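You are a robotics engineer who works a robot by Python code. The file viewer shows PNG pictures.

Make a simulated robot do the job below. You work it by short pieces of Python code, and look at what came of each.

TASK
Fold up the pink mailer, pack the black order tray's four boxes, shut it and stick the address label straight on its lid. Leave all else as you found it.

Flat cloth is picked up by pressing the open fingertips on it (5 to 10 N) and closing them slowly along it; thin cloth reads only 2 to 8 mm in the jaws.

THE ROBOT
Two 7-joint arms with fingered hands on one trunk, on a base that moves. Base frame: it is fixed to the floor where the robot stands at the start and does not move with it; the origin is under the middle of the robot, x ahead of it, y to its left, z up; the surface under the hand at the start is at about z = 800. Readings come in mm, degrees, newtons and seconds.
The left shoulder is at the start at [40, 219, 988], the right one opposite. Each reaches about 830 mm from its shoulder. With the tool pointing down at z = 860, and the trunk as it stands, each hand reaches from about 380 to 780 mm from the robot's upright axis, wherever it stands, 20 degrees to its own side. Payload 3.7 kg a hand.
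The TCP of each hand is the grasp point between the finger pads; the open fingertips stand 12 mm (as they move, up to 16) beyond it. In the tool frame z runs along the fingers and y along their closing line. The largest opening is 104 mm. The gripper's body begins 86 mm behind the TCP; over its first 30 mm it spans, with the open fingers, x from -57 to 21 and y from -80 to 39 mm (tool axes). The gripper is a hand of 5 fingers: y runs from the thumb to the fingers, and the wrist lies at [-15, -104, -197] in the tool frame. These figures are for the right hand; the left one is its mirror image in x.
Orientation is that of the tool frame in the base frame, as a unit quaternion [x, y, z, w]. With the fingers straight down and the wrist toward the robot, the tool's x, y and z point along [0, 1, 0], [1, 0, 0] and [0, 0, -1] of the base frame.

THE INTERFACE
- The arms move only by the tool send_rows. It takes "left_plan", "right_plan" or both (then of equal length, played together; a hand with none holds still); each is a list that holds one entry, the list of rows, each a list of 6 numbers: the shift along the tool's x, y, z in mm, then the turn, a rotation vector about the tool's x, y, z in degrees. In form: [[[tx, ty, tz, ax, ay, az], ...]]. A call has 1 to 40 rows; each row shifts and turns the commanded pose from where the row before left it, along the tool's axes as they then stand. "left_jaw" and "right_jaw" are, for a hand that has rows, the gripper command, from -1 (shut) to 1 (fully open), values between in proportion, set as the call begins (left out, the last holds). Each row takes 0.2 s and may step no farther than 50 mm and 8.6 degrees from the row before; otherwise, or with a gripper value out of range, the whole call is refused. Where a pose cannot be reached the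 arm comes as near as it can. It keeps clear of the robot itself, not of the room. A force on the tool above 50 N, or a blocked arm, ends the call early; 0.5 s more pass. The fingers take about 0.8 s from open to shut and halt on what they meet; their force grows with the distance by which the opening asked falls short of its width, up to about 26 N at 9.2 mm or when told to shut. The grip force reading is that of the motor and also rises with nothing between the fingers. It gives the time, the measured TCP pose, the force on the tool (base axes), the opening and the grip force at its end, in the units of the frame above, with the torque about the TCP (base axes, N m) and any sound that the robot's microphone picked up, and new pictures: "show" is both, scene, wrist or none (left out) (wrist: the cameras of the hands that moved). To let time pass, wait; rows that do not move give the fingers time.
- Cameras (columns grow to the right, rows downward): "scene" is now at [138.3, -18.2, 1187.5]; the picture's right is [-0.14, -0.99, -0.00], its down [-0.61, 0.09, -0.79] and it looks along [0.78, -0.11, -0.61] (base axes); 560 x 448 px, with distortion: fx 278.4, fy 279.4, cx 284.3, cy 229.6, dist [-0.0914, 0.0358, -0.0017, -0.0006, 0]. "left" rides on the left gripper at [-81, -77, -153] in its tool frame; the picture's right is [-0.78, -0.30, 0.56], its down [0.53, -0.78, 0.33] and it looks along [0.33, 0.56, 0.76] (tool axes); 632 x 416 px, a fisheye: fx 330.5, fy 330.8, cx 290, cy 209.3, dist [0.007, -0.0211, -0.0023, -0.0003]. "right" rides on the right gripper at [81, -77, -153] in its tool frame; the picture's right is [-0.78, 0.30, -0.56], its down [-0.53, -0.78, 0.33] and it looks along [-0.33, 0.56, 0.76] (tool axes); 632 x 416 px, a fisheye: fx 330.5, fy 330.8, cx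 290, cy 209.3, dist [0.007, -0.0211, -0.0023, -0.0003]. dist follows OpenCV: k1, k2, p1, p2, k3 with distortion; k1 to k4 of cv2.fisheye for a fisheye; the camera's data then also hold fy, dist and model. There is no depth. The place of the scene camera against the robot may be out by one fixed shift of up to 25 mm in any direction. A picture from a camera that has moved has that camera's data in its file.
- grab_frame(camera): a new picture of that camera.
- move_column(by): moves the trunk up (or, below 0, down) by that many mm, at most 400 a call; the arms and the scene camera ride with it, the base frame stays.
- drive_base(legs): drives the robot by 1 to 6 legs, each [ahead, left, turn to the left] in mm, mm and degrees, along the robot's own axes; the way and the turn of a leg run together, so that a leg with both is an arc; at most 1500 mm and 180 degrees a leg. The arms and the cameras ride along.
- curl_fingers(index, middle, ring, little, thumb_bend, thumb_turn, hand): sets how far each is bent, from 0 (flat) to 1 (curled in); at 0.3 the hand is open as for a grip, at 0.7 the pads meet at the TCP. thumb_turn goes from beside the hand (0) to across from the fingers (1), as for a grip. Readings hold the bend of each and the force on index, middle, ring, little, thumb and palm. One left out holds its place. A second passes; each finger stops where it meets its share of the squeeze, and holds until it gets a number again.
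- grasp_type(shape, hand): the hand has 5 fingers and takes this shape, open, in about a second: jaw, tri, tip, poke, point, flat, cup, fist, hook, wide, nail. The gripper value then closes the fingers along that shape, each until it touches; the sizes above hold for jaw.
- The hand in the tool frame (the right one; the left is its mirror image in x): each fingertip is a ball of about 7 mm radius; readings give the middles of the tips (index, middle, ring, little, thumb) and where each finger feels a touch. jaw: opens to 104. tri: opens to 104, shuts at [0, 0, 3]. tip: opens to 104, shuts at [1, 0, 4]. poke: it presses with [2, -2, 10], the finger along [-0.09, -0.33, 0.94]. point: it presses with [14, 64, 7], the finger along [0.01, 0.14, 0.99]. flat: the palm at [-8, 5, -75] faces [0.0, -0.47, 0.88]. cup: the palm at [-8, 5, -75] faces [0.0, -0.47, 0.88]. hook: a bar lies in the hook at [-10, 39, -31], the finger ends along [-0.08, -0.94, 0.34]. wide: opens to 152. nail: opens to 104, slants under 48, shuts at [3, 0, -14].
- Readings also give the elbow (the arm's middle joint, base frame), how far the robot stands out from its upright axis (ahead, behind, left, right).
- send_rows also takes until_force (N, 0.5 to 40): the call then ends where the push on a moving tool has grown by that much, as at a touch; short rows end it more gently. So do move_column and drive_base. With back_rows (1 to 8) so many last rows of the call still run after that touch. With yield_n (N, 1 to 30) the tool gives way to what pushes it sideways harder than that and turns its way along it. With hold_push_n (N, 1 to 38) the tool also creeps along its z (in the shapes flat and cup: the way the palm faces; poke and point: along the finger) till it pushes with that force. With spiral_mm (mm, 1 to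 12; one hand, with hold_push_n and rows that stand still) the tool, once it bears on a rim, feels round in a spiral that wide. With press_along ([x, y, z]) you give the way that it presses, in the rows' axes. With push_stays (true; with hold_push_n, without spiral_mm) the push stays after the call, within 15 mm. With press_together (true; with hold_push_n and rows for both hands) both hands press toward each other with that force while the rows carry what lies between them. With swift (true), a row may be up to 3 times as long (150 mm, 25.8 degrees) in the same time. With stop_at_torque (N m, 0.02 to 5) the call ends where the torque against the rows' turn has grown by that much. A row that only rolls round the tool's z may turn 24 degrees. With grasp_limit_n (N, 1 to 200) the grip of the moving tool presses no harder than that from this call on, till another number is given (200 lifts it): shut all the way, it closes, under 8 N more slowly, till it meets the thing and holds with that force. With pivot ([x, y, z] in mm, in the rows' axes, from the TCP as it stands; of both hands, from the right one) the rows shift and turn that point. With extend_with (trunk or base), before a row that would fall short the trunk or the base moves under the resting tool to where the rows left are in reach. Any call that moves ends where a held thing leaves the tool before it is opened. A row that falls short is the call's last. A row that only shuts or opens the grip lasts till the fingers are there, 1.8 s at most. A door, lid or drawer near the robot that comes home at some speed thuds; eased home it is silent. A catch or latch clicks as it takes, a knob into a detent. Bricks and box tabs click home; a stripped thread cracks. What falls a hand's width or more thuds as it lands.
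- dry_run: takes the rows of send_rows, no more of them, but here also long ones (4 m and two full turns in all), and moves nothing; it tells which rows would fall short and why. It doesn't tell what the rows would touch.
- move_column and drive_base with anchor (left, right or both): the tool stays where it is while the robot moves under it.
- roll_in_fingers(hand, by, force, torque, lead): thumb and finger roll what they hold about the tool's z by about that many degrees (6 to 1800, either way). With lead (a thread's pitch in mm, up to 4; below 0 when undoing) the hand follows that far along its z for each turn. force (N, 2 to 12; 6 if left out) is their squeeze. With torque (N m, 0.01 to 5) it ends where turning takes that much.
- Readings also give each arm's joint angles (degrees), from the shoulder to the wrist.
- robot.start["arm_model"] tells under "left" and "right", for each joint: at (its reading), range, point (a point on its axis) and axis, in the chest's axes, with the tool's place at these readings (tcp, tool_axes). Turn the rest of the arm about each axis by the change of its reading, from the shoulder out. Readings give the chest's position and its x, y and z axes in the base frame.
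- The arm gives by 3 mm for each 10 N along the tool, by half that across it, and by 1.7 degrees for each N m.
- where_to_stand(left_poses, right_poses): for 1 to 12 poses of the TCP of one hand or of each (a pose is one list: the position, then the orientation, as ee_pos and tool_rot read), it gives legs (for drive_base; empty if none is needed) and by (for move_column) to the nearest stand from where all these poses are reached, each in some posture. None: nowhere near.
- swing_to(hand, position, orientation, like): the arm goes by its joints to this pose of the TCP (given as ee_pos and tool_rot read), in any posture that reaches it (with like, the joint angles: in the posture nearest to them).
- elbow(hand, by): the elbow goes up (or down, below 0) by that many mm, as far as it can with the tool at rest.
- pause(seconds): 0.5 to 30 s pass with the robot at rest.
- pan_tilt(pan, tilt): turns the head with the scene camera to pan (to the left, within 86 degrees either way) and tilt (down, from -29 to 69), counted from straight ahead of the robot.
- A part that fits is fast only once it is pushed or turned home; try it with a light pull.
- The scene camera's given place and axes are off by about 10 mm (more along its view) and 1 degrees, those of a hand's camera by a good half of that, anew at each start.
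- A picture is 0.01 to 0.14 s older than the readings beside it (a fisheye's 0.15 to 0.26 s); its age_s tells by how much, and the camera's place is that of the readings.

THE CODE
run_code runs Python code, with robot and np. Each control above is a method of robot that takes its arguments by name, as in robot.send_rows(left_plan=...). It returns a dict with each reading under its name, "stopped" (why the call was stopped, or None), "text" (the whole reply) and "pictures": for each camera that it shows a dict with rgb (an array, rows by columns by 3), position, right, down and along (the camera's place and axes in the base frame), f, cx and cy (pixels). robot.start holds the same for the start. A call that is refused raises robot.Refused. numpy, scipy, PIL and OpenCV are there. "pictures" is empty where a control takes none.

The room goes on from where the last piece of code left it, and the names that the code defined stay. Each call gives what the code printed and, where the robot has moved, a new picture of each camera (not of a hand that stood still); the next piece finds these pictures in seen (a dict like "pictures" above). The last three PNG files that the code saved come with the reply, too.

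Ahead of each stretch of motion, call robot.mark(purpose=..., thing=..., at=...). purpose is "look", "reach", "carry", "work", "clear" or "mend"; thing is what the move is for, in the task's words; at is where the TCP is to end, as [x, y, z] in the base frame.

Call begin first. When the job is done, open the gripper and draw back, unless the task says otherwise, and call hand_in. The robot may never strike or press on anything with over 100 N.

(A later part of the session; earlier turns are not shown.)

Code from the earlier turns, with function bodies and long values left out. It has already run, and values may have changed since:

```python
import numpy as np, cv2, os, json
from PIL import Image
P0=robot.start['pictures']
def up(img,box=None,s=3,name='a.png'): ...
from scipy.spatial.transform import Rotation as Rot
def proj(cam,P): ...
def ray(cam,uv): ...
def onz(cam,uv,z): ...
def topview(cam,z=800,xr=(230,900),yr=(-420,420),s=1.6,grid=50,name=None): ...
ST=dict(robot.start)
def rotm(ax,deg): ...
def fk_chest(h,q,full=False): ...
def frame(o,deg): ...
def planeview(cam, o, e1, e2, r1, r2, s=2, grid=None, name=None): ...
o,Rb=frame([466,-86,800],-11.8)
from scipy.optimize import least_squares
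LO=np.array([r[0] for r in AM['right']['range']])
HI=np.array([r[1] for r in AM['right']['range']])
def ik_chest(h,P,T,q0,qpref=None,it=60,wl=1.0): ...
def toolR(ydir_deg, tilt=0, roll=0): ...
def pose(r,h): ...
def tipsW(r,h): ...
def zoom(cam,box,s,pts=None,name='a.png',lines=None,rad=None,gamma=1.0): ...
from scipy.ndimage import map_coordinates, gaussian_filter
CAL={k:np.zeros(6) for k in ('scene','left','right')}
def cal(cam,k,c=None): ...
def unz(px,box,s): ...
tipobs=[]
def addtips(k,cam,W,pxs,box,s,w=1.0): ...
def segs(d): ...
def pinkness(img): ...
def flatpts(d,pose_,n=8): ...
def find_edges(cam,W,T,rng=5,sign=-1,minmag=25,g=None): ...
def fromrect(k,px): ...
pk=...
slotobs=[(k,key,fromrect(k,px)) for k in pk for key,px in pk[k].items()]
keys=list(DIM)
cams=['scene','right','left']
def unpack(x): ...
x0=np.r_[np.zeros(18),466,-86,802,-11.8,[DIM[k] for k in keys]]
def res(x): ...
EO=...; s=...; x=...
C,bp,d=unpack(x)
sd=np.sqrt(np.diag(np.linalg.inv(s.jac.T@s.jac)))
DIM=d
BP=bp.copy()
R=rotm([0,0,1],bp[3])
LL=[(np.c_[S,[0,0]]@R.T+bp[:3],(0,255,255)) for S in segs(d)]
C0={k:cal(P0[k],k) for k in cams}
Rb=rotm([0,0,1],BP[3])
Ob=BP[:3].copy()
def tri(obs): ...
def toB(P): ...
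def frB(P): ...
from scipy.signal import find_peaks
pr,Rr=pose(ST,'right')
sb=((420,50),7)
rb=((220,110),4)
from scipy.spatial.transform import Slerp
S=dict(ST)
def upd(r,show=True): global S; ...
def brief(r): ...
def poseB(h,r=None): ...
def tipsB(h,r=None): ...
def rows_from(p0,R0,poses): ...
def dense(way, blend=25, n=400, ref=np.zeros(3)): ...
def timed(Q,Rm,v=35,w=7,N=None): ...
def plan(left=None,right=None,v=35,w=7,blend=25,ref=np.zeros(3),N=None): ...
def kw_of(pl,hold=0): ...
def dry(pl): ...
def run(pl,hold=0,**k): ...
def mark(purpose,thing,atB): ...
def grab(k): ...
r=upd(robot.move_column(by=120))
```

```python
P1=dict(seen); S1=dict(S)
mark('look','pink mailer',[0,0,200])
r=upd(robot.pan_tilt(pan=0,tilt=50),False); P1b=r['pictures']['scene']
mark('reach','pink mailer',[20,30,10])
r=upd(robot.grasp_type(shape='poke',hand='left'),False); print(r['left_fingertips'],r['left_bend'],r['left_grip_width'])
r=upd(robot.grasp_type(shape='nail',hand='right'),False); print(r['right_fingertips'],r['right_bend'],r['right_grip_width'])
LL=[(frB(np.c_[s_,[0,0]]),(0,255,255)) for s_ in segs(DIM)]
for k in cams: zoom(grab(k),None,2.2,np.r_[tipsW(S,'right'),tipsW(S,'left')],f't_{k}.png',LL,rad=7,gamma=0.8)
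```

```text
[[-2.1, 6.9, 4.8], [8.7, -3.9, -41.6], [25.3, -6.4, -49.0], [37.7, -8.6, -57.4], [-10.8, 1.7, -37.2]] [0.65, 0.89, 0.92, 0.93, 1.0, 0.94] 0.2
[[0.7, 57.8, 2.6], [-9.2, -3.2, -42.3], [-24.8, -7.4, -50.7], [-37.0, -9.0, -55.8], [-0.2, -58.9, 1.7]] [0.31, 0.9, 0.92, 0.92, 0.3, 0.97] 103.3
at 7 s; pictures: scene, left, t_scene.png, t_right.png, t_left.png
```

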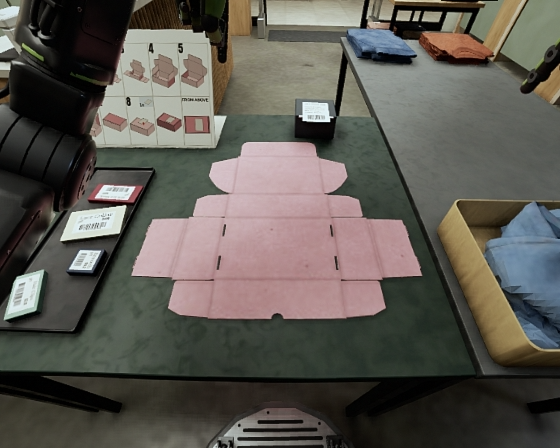

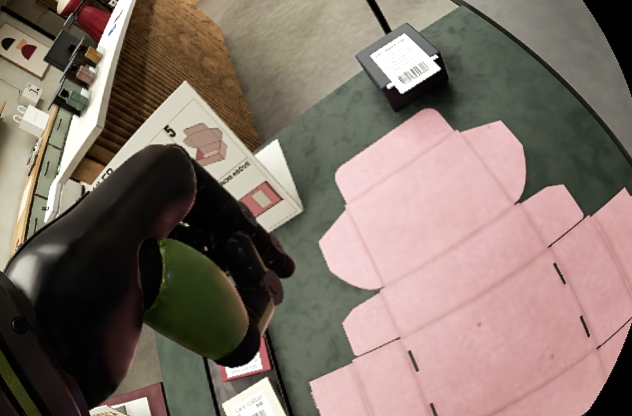

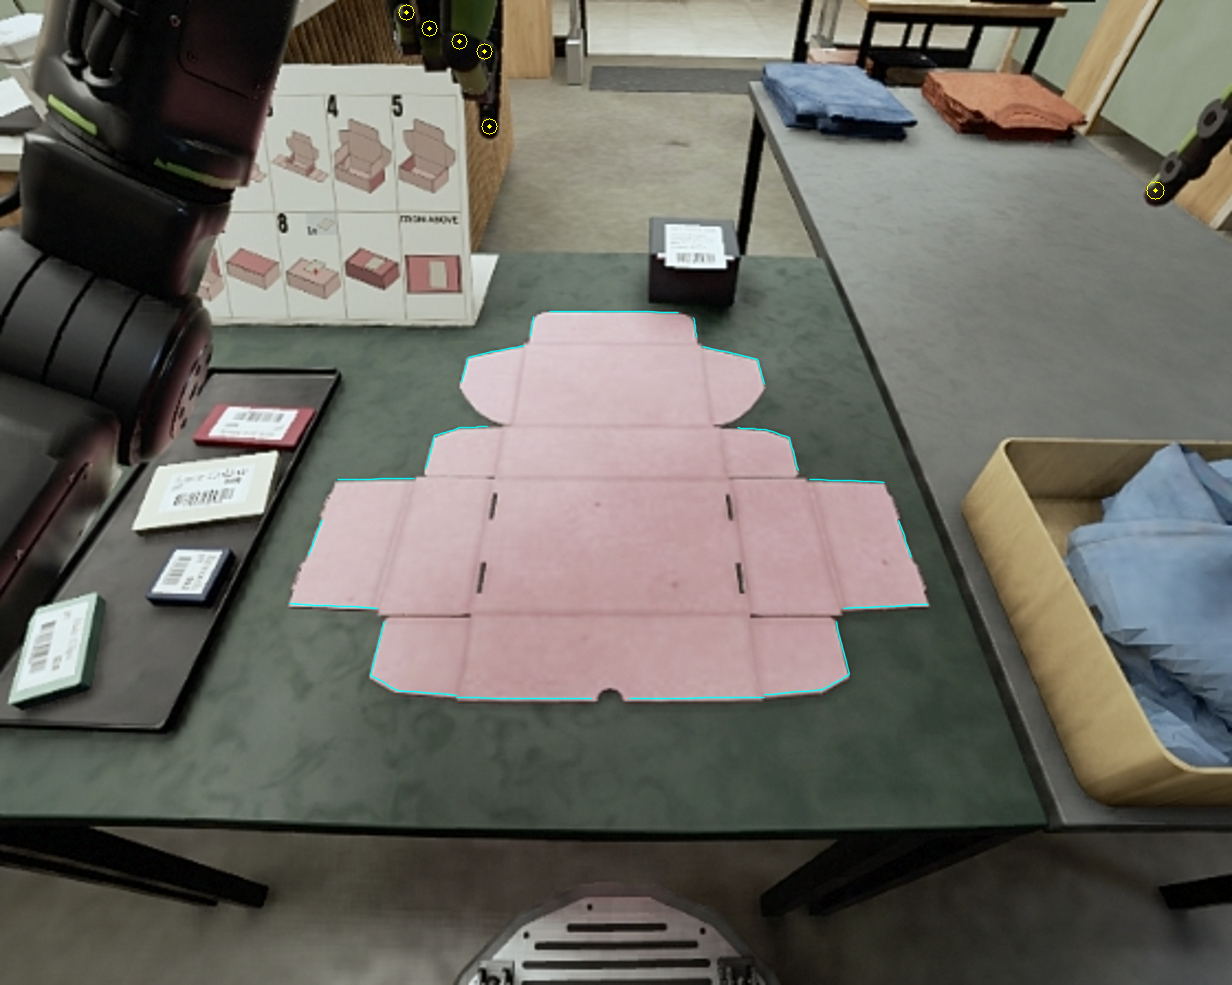

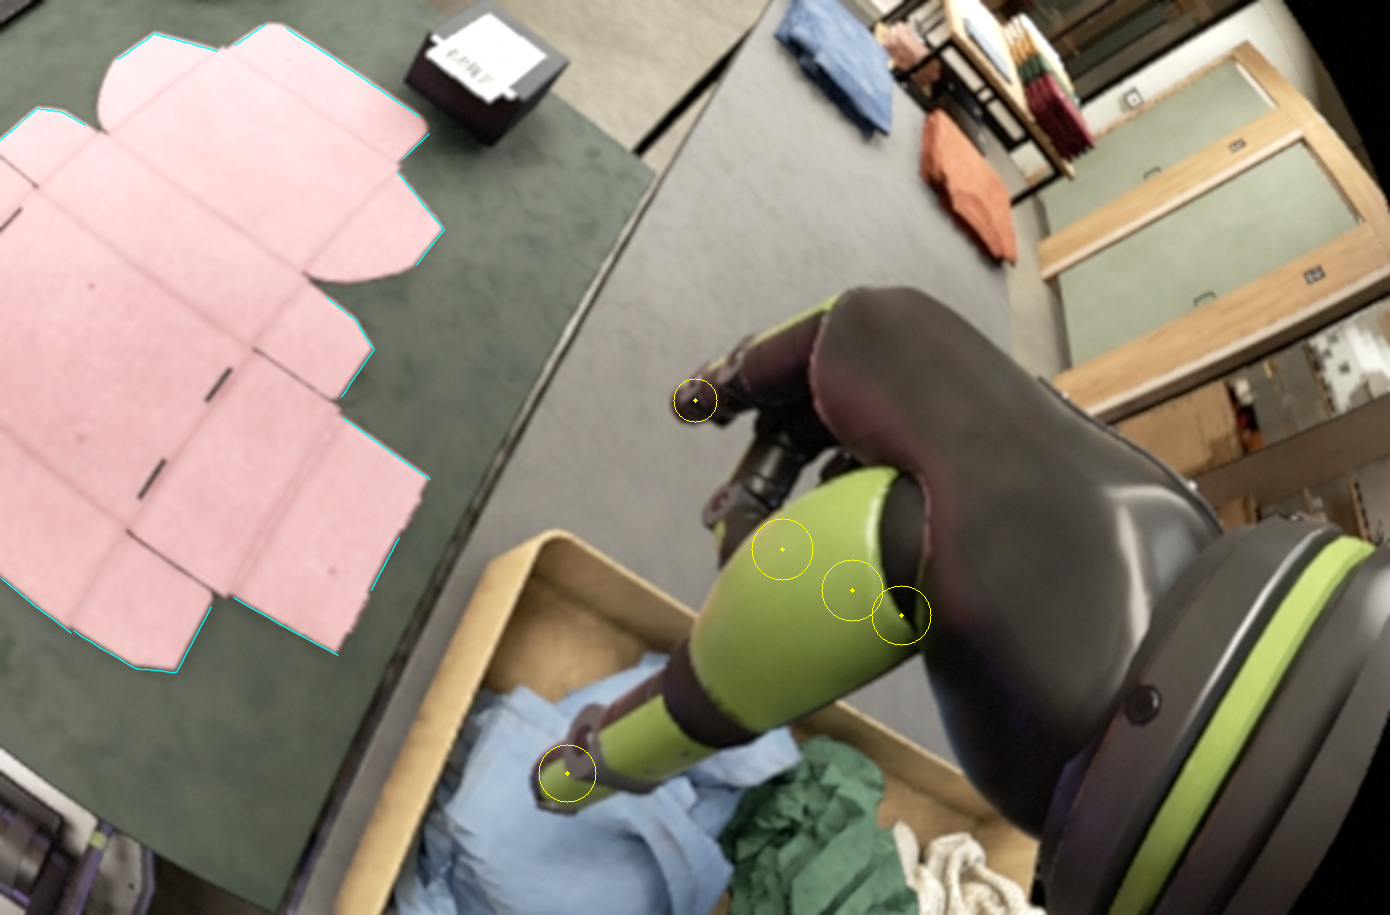

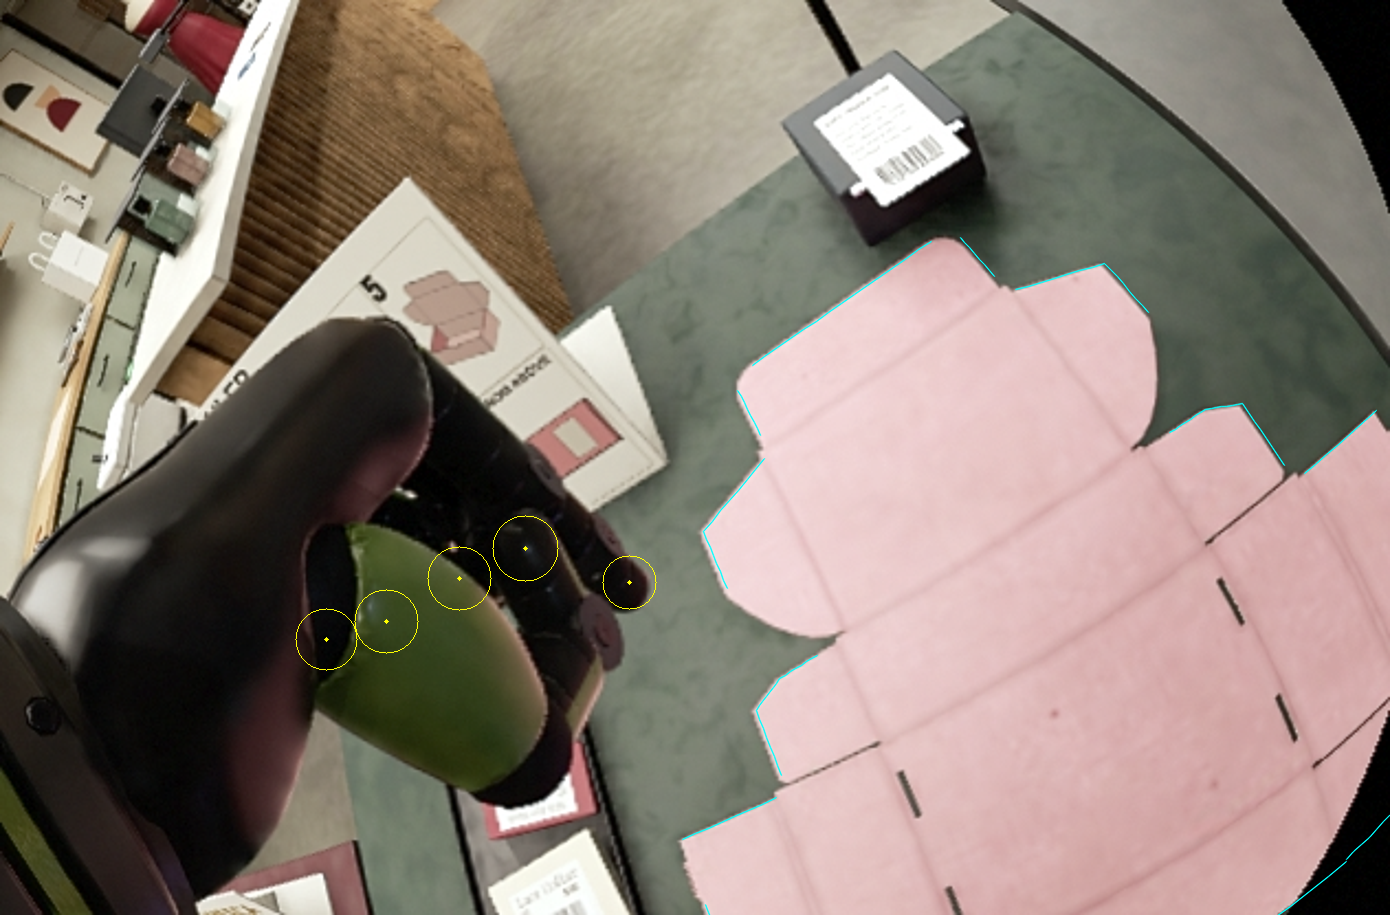

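```python
A0,B0,EB,OB1,OB2,LA,TA,DB=79.2,123.2,120.0,201.7,208.3,158.0,311.5,111.8
def mir(P): return [(a,-b) for a,b in P]
ear=[(82.5,EB),(82.5,192),(86,195.5),(139.6,195.5),(152.2,170.4),(155.5,EB)]
dust=[(160,DB),(163,126),(176,148),(198,167),(226,181.4),(281.6,181.4),(306,DB)]
inner=[(-77,OB2),(-74,285),(74,285),(77,OB2)]
PAN={'base':(None,None,None,[(-A0,-B0),(-A0,B0),(A0,B0),(A0,-B0)]),
 'F':('base',(-A0,0),(0,1),[(-A0,-121.5),(-157.5,-121.5),(-157.5,121.5),(-A0,121.5)]),
 'K':('base',(A0,0),(0,-1),[(A0,-121.5),(LA,-121.5),(LA,121.5),(A0,121.5)]),
 'lid':('K',(LA,0),(0,-1),[(LA,-DB),(TA,-DB),(TA,DB),(LA,DB)]),
 'T':('lid',(TA,0),(0,-1),[(TA,-108),(366,-108),(379,-102),(384.3,-89),(384.3,89),(379,102),(366,108),(TA,108)])}
for sd,sg in(('L',1),('R',-1)):
    m=(lambda P:P) if sg==1 else mir
    PAN['eF'+sd]=('F',(0,sg*EB),(sg,0),m([(-a,b) for a,b in ear]))
    PAN['eK'+sd]=('K',(0,sg*EB),(sg,0),m(ear))
    PAN['d'+sd]=('lid',(0,sg*DB),(sg,0),m(dust))
    PAN['o'+sd]=('base',(0,sg*B0),(sg,0),m([(-81,B0),(-81,OB1),(81,OB1),(81,B0)]))
    PAN['s'+sd]=('o'+sd,(0,sg*OB1),(sg,0),m([(-77,OB1),(-77,OB2),(77,OB2),(77,OB1)]))
    PAN['i'+sd]=('s'+sd,(0,sg*OB2),(sg,0),m(inner))
BOX={k:0. for k in PAN if k!='base'}; BOX.update(x=0.,y=0.,yaw=0.,z=0.)
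def panT(st):
    T={'base':(rotm([0,0,1],st['yaw']),np.array([st['x'],st['y'],st['z']]))}
    def get(k):
        if k not in T:
            par,p,ax,_=PAN[k]; R,t=get(par); p=np.r_[p,-0.8]; Ri=rotm(np.r_[ax,0],st[k])
            T[k]=(R@Ri,R@(p-Ri@p)+t)
        return T[k]
    for k in PAN: get(k)
    return T
def panpt(st,k,ab,off=0):
    R,t=panT(st)[k]; return R@np.r_[ab,off]+t
def polys(st):
    T=panT(st); return {k:np.c_[PAN[k][3],np.zeros(len(PAN[k][3]))]@T[k][0].T+T[k][1] for k in PAN}
def boxlines(st,col=(0,255,255),only=None):
    return [(frB(np.r_[P,P[:1]]),col) for k,P in polys(st).items() if only is None or k in only]
def chain(base,tip,L,sgn,cpl):
    # planar 3-link from base to tip, bulging to +y*sgn
    d=tip-base; D=np.linalg.norm(d); u=d/D
    n=np.cross(u,[1,0,0.])*sgn; n/=np.linalg.norm(n)
    th=np.linspace(0,1.9,120); z=L[0]+L[1]*np.exp(-1j*th)+L[2]*np.exp(-1j*th*(1+cpl))
    i=np.argmin(np.abs(np.abs(z)-D)); ro=np.exp(-1j*np.angle(z[i]))*D/abs(z[i])
    J=np.cumsum([L[0],L[1]*np.exp(-1j*th[i])])*ro
    return [base]+[base+j.real*u+j.imag*n for j in J]+[tip]
def handsph(h,tips):
    tips=np.array(tips,float)*([1,1,1] if h=='right' else [-1,1,1]); C=[]
    def cap(p,q,r1,r2,nm):
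        n=max(2,int(np.linalg.norm(np.subtract(p,q))/6)+1)
        for t in np.linspace(0,1,n): C.append((np.array(p)*(1-t)+np.array(q)*t,r1*(1-t)+r2*t,nm))
    for i,(k,L) in enumerate([((9,22,-75),(44,27,15.5)),((-11,24,-76),(45,27,15.5)),((-29,22,-79),(44,27,15.5)),((-46,15,-86),(39,24,15))]):
        J=chain(np.array(k,float),tips[i],L,1,0.7)
        for j,(r1,r2) in enumerate([(11,9.5),(9.5,8.5),(8.5,7)]): cap(J[j],J[j+1],r1,r2,'imrl'[i]+str(j))
        cap(k,(-15+(k[0]+18)*0.7,-55,-135),14,20,'palm')
    J=chain(np.array((10,-32,-95.)),tips[4],(48,33,21),-1,1.0)
    for j,(r1,r2) in enumerate([(18,12),(10,10),(10,7)]): cap(J[j],J[j+1],r1,r2,'t'+str(j))
    cap((-5,-35,-105),(-12,-58,-125),22,26,'thenar'); cap((-15,-68,-150),(-15,-104,-197),40,48,'wrist')
    cap((20,-85,-168),(85,-84,-163),10,12,'cam'); cap((86,-85,-164),(87,-86,-165),28,28,'cam')
    P=np.array([c[0] for c in C])*([1,1,1] if h=='right' else [-1,1,1])
    return P,np.array([c[1] for c in C]),[c[2] for c in C]
def polydist(Q,poly):
    # Q in panel coords
    poly=np.array(poly,float); a=poly; b=np.roll(poly,-1,0); e=b-a
    w=Q[:,None,:2]-a; t=np.clip((w*e).sum(2)/(e*e).sum(1),0,1)
    d2=np.linalg.norm(w-t[...,None]*e,axis=2).min(1)
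    cr=e[:,0]*w[...,1]-e[:,1]*w[...,0]; ins=(cr>=0).all(1)|(cr<=0).all(1)
    return np.hypot(np.where(ins,0,d2),Q[:,2]+0.8)-0.8
OBST={'basket':((-225,-700,-5),(42,-350,95)),'disp':((398,-168,-5),(520,-48,75)),'tray':((-190,335,-5),(265,512,22)),'card':((345,183,-5),(520,600,260))}
def clear(h,p,R,tips=None,st=None,lim=12,other=None,skip=()):
    P,r,nm=handsph(h,S[h+'_fingertips'] if tips is None else tips); W=P@R.T+p; out={}
    T=panT(st or BOX)
    def put(k,d):
        d=np.array([1e9 if n in skip else v for v,n in zip(d,nm)]); i=np.argmin(d)
        if d[i]<lim: out[k]=(nm[i],round(float(d[i]),1))
    for k in PAN: put(k,polydist((W-T[k][1])@T[k][0],PAN[k][3])-r)
    put('table',W[:,2]+1.6-r)
    for k,(lo,hi) in OBST.items(): put(k,np.linalg.norm(W-np.clip(W,lo,hi),axis=1)-r)
    if other is not None:
        h2,p2,R2,t2=other; P2,r2,n2=handsph(h2,S[h2+'_fingertips'] if t2 is None else t2); W2=P2@R2.T+p2
        D=np.linalg.norm(W[:,None]-W2,axis=2)-r[:,None]-r2; i,j=np.unravel_index(D.argmin(),D.shape)
        if D[i,j]<60: out['other']=(nm[i],n2[j],round(float(D[i,j]),1))
    return out
def at(tipB,R,tip): return (np.array(tipB,float)-R@np.array(tip,float),R)
def ikB(h,p,R,q0=None,**k):
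    Cx=np.array(S['chest axes']); Cx=Cx if Cx[0,1]*S['robot x, y, heading'][2]<0 else Cx.T   # columns = axes
    Cx=rotm([0,0,1],S['robot x, y, heading'][2])
    P=Cx.T@(frB(p)-S['chest position']); T=Cx.T@Rb@R
    q,e,ea,pts=ik_chest(h,P,T,S[h+'_joint angles'] if q0 is None else q0,**k)
    return q,e,ea,toB(pts@Cx.T+S['chest position'])
def ikp(h,p,R,q0=None,**k):
    q,e,ea,pts=ikB(h,p,R,q0,**k); print(' ',h,np.round(q).astype(int),'err %.0f %.0f'%(e,ea),'margin %.0f'%np.minimum(q-LO,HI-q).min(),'elbow',np.round(pts[3]),'wrist',np.round(pts[5])); return q
POKE_L=np.array(S['left_fingertips']); 
RL=toolR(-60,20); pinL=at([15,35,7],RL,POKE_L[0])
ikp('left',*pinL)
print(clear('left',*pinL,st=dict(BOX,F=120)))
print(clear('left',*pinL,st=dict(BOX,F=90,K=110)))
nail=np.array(S['right_fingertips']); nail[0]=[1,25,-12]; nail[4]=[1,-25,-12]
for tp,tl in(([-165,-45,10],20),([-79,-45,85],10),([-45,-45,72],0)):
    pr_=at(tp,toolR(10,tl),nail[4]); ikp('right',*pr_); print(clear('right',*pr_,tips=nail,other=('left',*pinL,None)))
pl=plan(left=[at([15,35,25],RL,POKE_L[0])],right=[at([-180,-45,45],toolR(10,20),nail[4])])
print(len(pl['left'])); r=dry(pl); print(r.keys())
```

```text
left [ 33  35 -42 106  64 -51 -17] err 0 0 margin 38 elbow [-263.  382.   89.] wrist [-54. 189. 159.]
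{'base': ('i2', 0.0), 'F': ('t0', 0.7), 'table': ('i2', 1.6)}
{'base': ('i2', 0.0), 'K': ('l0', -9.2), 'lid': ('palm', -14.4), 'dL': ('palm', -0.8), 'table': ('i2', 1.6)}
  right [ -66  147   43  144   11 -115  144] err 269 44 margin 0 elbow [-171. -387.  404.] wrist [-222. -157.  228.]
{'F': ('t2', 5.3), 'table': ('t1', 4.2)}
  right [-66 147  59 133  39 -74 115] err 74 11 margin 0 elbow [-171. -384.  409.] wrist [-169. -119.  282.]
{'other': ('i1', 'palm', 53.4)}
  right [-66 147  59 121  53 -62 102] err 77 10 margin 0 elbow [-171. -384.  409.] wrist [-105. -123.  290.]
{'other': ('i1', 'i0', 45.8)}
13
dry: right hand would fall short: row 5, 6, 7, 8, 9, 10, 11, 12, 13 (row 5: joint 4 at its end (1 is at the shoulder); short by 11.0 mm and 1.0 degrees; the last pose is in reach with the trunk moved by 50.0 mm; with extend_with the robot looks for a place from which the rows are in reach)
left fingertips at the last pose, as now bent (base frame): [[477.0, -59.0, 829.0], [481.0, -35.0, 874.0], [495.0, -25.0, 880.0], [506.0, -18.0, 887.0], [468.0, -42.0, 869.0]]
right fingertips at the last pose, as now bent (base frame): [[351.0, -100.0, 862.0], [278.0, -108.0, 885.0], [271.0, -123.0, 891.0], [267.0, -135.0, 895.0], [241.0, -97.0, 823.0]]
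dict_keys(['stopped', 'text', 'right hand would fall short', 'left fingertips at the last pose, as now bent (base frame)', 'right fingertips at the last pose, as now bent (base frame)', 'pictures'])
at 7 s; pictures: scene
```

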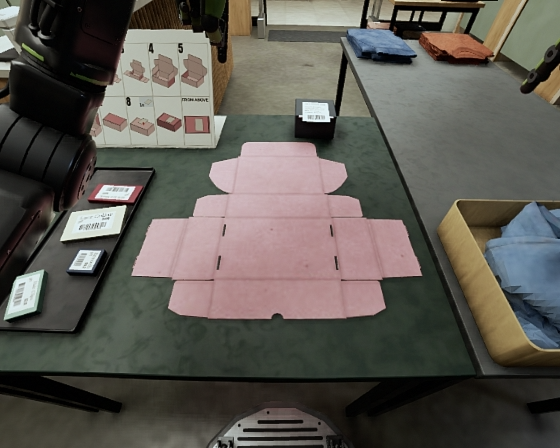

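```python
QN=[20,30,-55,125,0,-60,40]
for b in(-45,-90):
  for hd in(0,20,35):
    for tl in(10,25):
        print(b,hd,tl,end='')
        pr_=at([-163,b,10],toolR(hd,tl),nail[4]); ikp('right',*pr_,q0=QN,qpref=QN)
for b,hd,tl in((-90,20,15),(-90,25,20),(-70,25,20)):
    pr_=at([-163,b,10],toolR(hd,tl),nail[4])
    r=robot.where_to_stand(right_poses=[[float(v) for v in np.r_[frB(pr_[0]),Rot.from_matrix(Rb@pr_[1]).as_quat()]]]); print(r['text'])
```

```text
-45 0 10  right [   1    6  -50  138  -31 -100   36] err 0 0 margin 6 elbow [-407. -241.  -11.] wrist [-273.  -61.  179.]
-45 0 25  right [ -5  12 -57 138 -47 -84  45] err 0 0 margin 6 elbow [-444. -276.   -7.] wrist [-313.  -61.  144.]
-45 20 10  right [ 16  23 -56 141  -5 -93  42] err 0 0 margin 3 elbow [-336. -334.   22.] wrist [-261.  -98.  179.]
-45 20 25  right [  3  27 -56 143 -24 -74  43] err 0 0 margin 1 elbow [-401. -356.   18.] wrist [-299. -111.  144.]
-45 35 10  right [ 24  33 -59 141  11 -81  39] err 0 0 margin 3 elbow [-305. -382.   57.] wrist [-244. -121.  179.]
-45 35 25  right [ 10  38 -57 143  -7 -62  40] err 0 0 margin 1 elbow [-369. -407.   52.] wrist [-277. -144.  144.]
-90 0 10  right [  1  15 -45 143 -22 -99  39] err 0 0 margin 1 elbow [-406. -294.   -4.] wrist [-273. -106.  179.]
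-90 0 25  right [ -7  21 -51 144 -41 -82  47] err 0 0 margin 0 elbow [-452. -324.    5.] wrist [-313. -106.  144.]
-90 20 10  right [ 15  35 -53 144   2 -88  46] err 6 1 margin 0 elbow [-343. -394.   50.] wrist [-258. -142.  175.]
-90 20 25  right [  1  39 -51 144 -19 -69  48] err 18 2 margin 0 elbow [-410. -411.   49.] wrist [-293. -156.  134.]
-90 35 10  right [ 22  44 -55 144  17 -74  40] err 0 0 margin 0 elbow [-326. -433.   88.] wrist [-244. -166.  179.]
-90 35 25  right [  8  50 -52 144  -3 -53  44] err 9 1 margin 0 elbow [-386. -457.   93.] wrist [-274. -190.  140.]
legs: []
by: 100.0
legs: []
by: 100.0
legs: []
by: 100.0
at 7 s; pictures: scene
```

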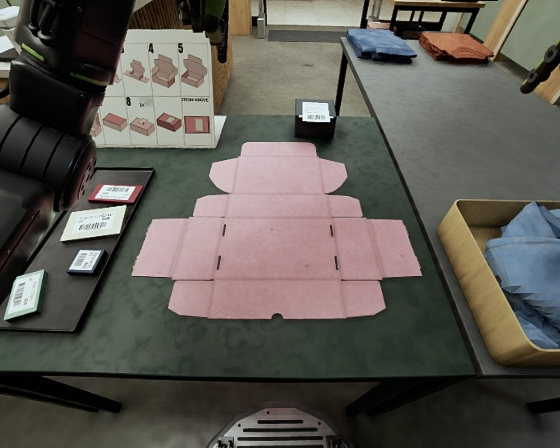

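```python
def wpose(p,R): return [float(v) for v in frB(p)],[float(v) for v in Rot.from_matrix(Rb@R).as_quat()]
mark('reach','pink mailer front wall',[-150,-50,90])
r=upd(robot.move_column(by=90),False)
pr_=at([-185,-55,85],toolR(12,18),nail[4])
q=ikp('right',*pr_,q0=QN,qpref=[5,35,-60,125,0,-60,40])
p_,o_=wpose(*pr_)
r=upd(robot.swing_to(hand='right',position=p_,orientation=o_,like=[float(v) for v in q]))
RL=toolR(-60,20)
pl=plan(left=[at([5,35,25],RL,POKE_L[0])],right=[at([-175,-55,40],toolR(12,18),nail[4])])
d_=dry(pl)
if 'short' not in d_['text']:
    r=run(pl,right_jaw=-0.3)
    print(S['right_fingertips'],S['right_bend'],S['left_fingertips'])
    for k in cams: zoom(grab(k),None,2.2,np.r_[tipsW(S,'right'),tipsW(S,'left')],f't_{k}.png',boxlines(BOX),rad=7,gamma=0.8)
```

```text
right [ -4  21 -54 143 -29 -82  41] err 0 0 margin 1 elbow [-435. -324.   95.] wrist [-312.  -98.  237.]
t 15.5 stopped: None
  left B [114.2  89.5 410.6] F_B [-0.4  0.5  0.6] w 0.2 ff [0.0, 0.0, 0.0, 0.0, 0.0, 0.0] q [  85    9  -34   79   34 -115   35]
  right B [-158.6  -50.6   81.1] F_B [-0.2 -0.2 -0.2] w 103.9 ff [0.0, 0.1, 0.0, 0.0, 0.0, 0.1] q [ -6  20 -52 143 -29 -82  38]
dry: every row is in reach
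left fingertips at the last pose, as now bent (base frame): [[466.0, -59.0, 829.0], [470.0, -35.0, 874.0], [483.0, -25.0, 880.0], [495.0, -18.0, 887.0], [456.0, -42.0, 869.0]]
right fingertips at the last pose, as now bent (base frame): [[358.0, -111.0, 854.0], [283.0, -120.0, 881.0], [278.0, -136.0, 888.0], [275.0, -147.0, 894.0], [246.0, -111.0, 817.0]]
t 19.3 stopped: None
  > left joints allow a turn about the tool's z of: [180.0, -100.0]
  > right joints allow a turn about the tool's z of: [40.0, -320.0]
  left B [ 4.8 37.5 30. ] F_B [ 1.  -0.8 -0.2] w 0.2 ff [0.0, 0.1, 0.0, 0.1, 0.0, 0.0] q [ 31  36 -51 101  64 -39 -21]
  right B [-146.2  -49.3   35.8] F_B [ 1.  -0.7  0.2] w 36.3 ff [0.1, 0.0, 0.1, 0.1, 0.1, 0.0] q [ -8  23 -51 135 -30 -71  44]
[[2.3, 25.3, -14.0], [-9.2, -4.0, -47.2], [-24.9, -7.0, -55.0], [-35.8, -8.1, -62.4], [0.9, -25.7, -14.8]] [0.67, 0.93, 0.95, 0.96, 0.46, 1.0] [[-2.2, 1.0, 3.2], [8.8, -3.5, -47.1], [25.2, -7.3, -54.7], [37.2, -8.0, -62.7], [-6.1, -2.9, -41.7]]
at 19 s; pictures: scene, right, left, t_scene.png, t_right.png, t_left.png
```

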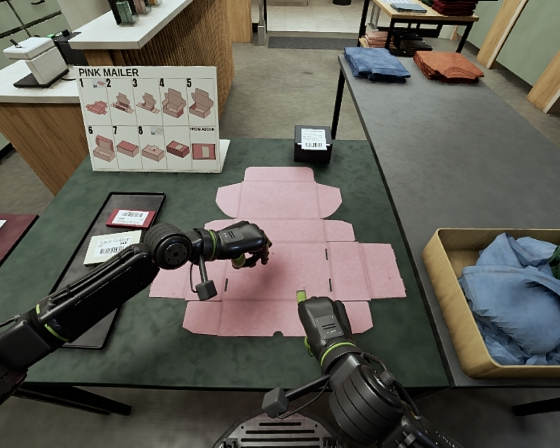

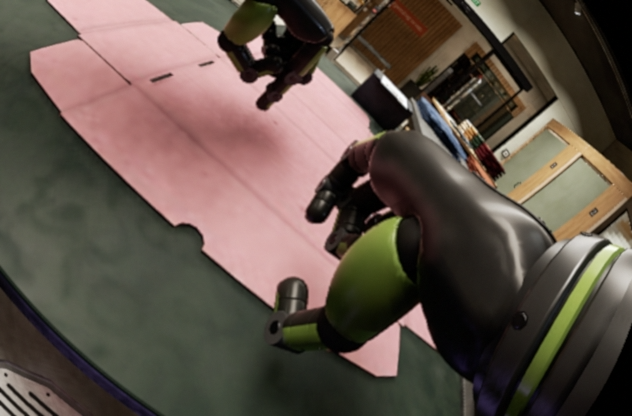

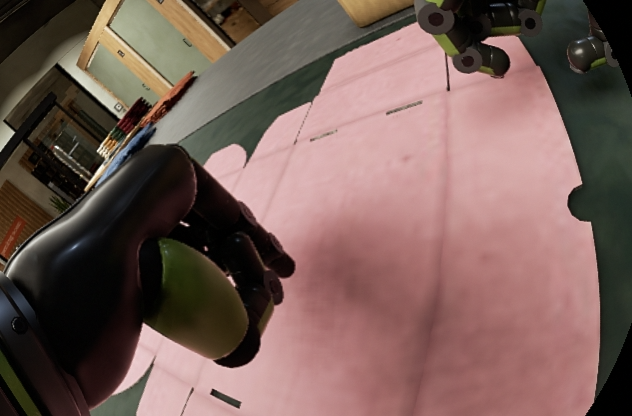

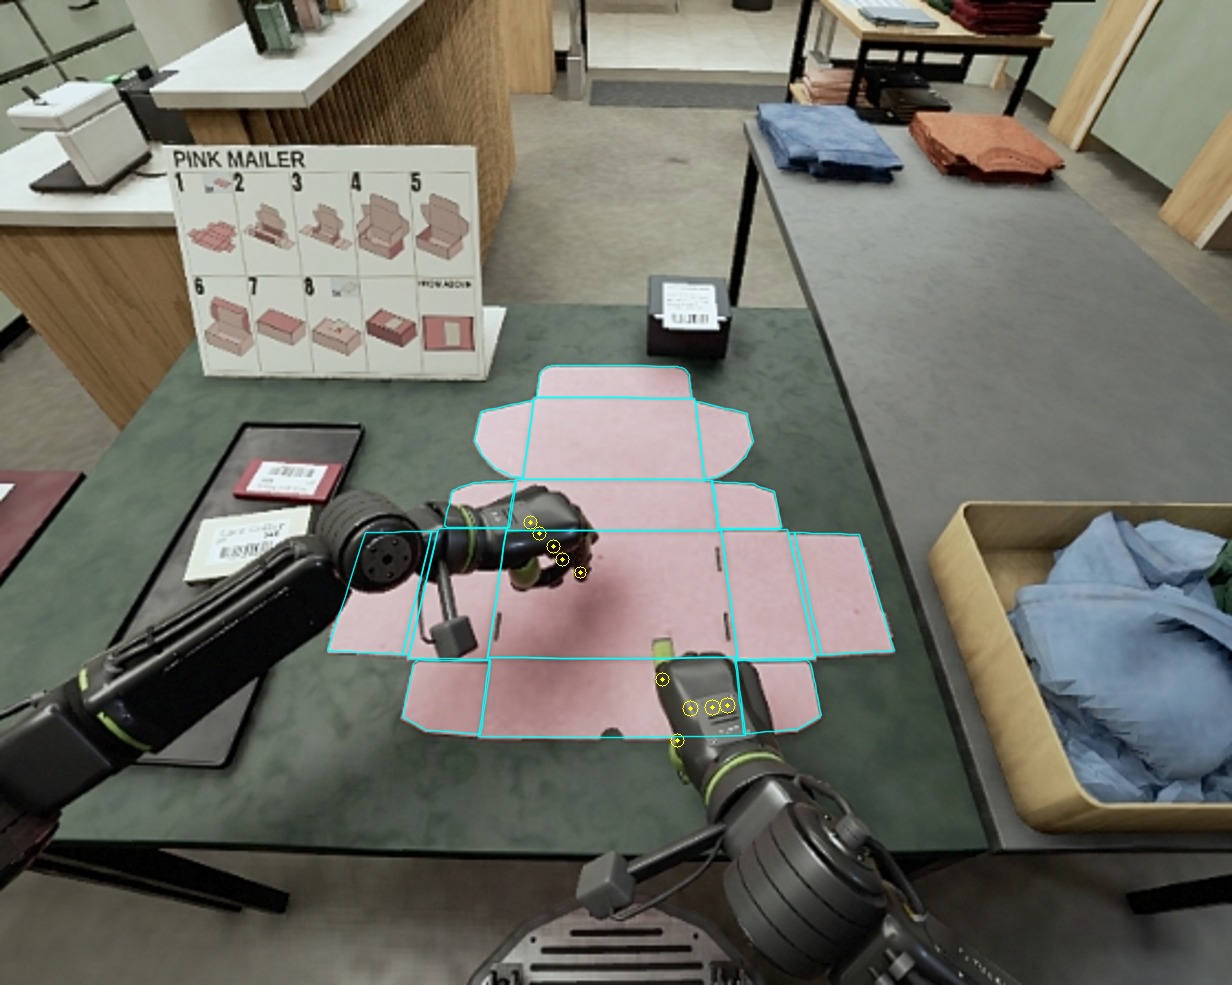

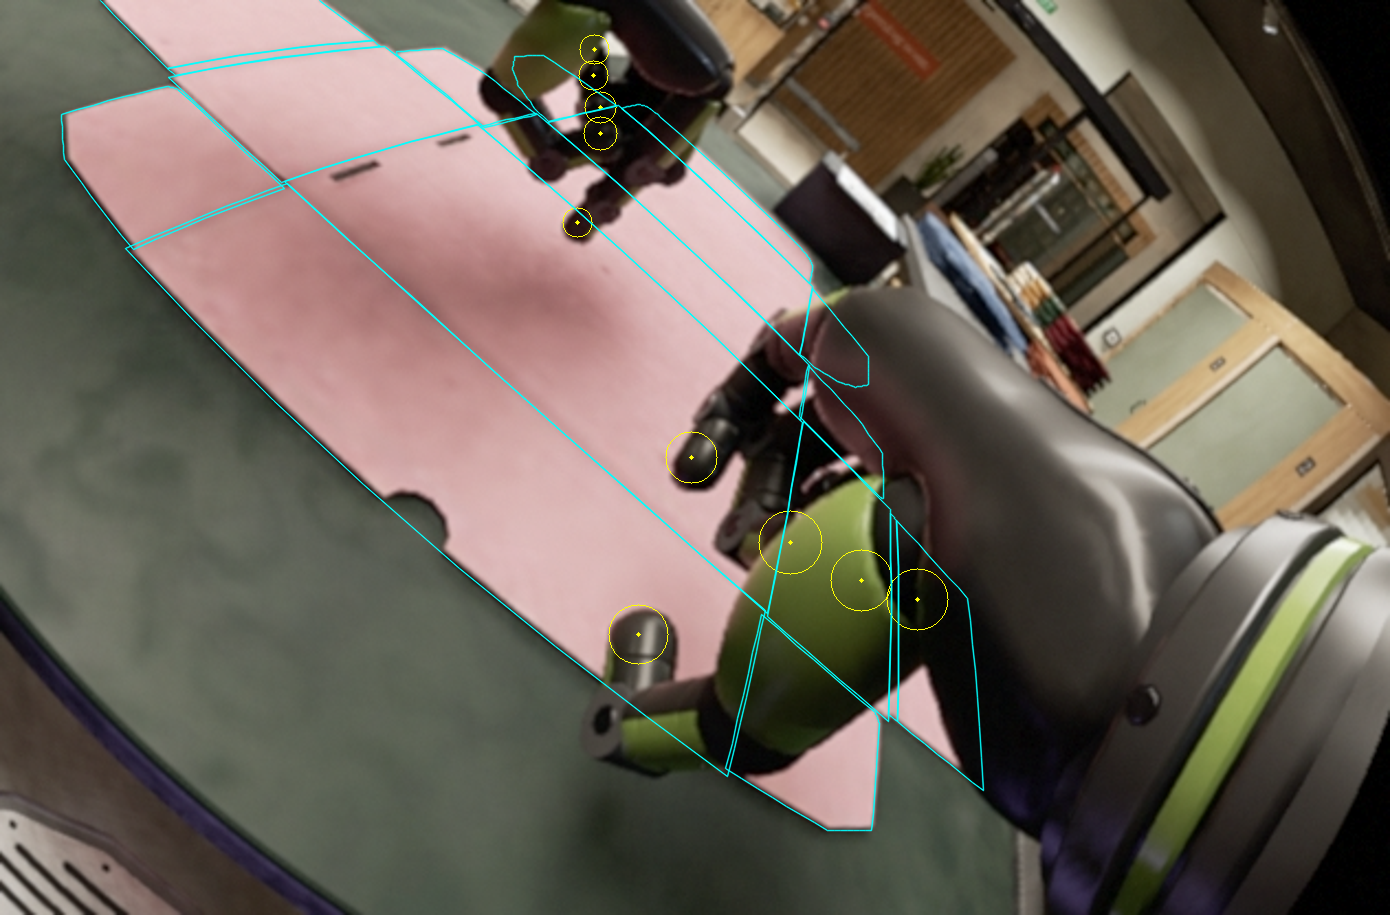

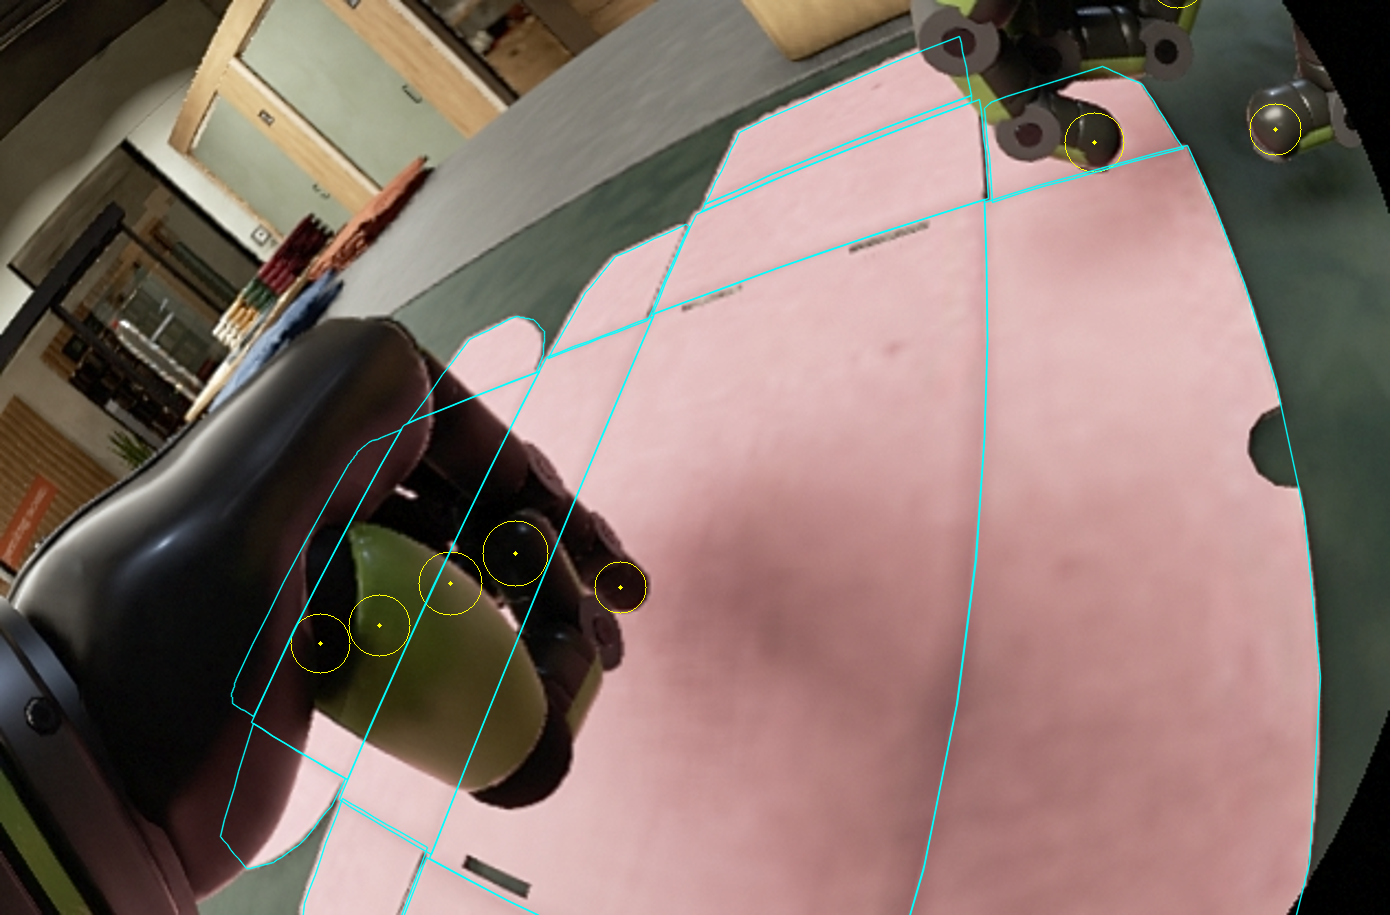

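```python
G={k:grab(k) for k in cams}
pR,RR=pose(S,'right')
# view in the plane of the right tool y-z
im=planeview(G['left'],pR+RR@[2,0,0],-RR[:,2],-RR[:,1],(-15,55),(-70,70),10,10,None)
im=(255*(im/255.)**0.55).astype(np.uint8); Image.fromarray(im).save('a.png')
zoom(G['left'],(440,0,632,100),8,tipsW(S,'right'),'b.png',rad=7,gamma=0.55)
zoom(G['right'],(240,160,380,370),6,tipsW(S,'right'),'c.png',rad=7,gamma=0.55)
for nm,a,b in [('thumbIP',(1352,118),(605,720)),('idxDIP',(1030,133),(712,410))]:
    P,e=tri([(G['left'],unz(a,(0,0),2.2)),(G['right'],unz(b,(0,0),2.2))]); print(nm,np.round((P-pR)@RR,1),e)
```

```text
thumbIP [  5.3 -49.3 -21.1] [0.4, 0.4]
idxDIP [  2.7  39.9 -17.8] [0.2, 0.2]
at 19 s; pictures: a.png, b.png, c.png
```

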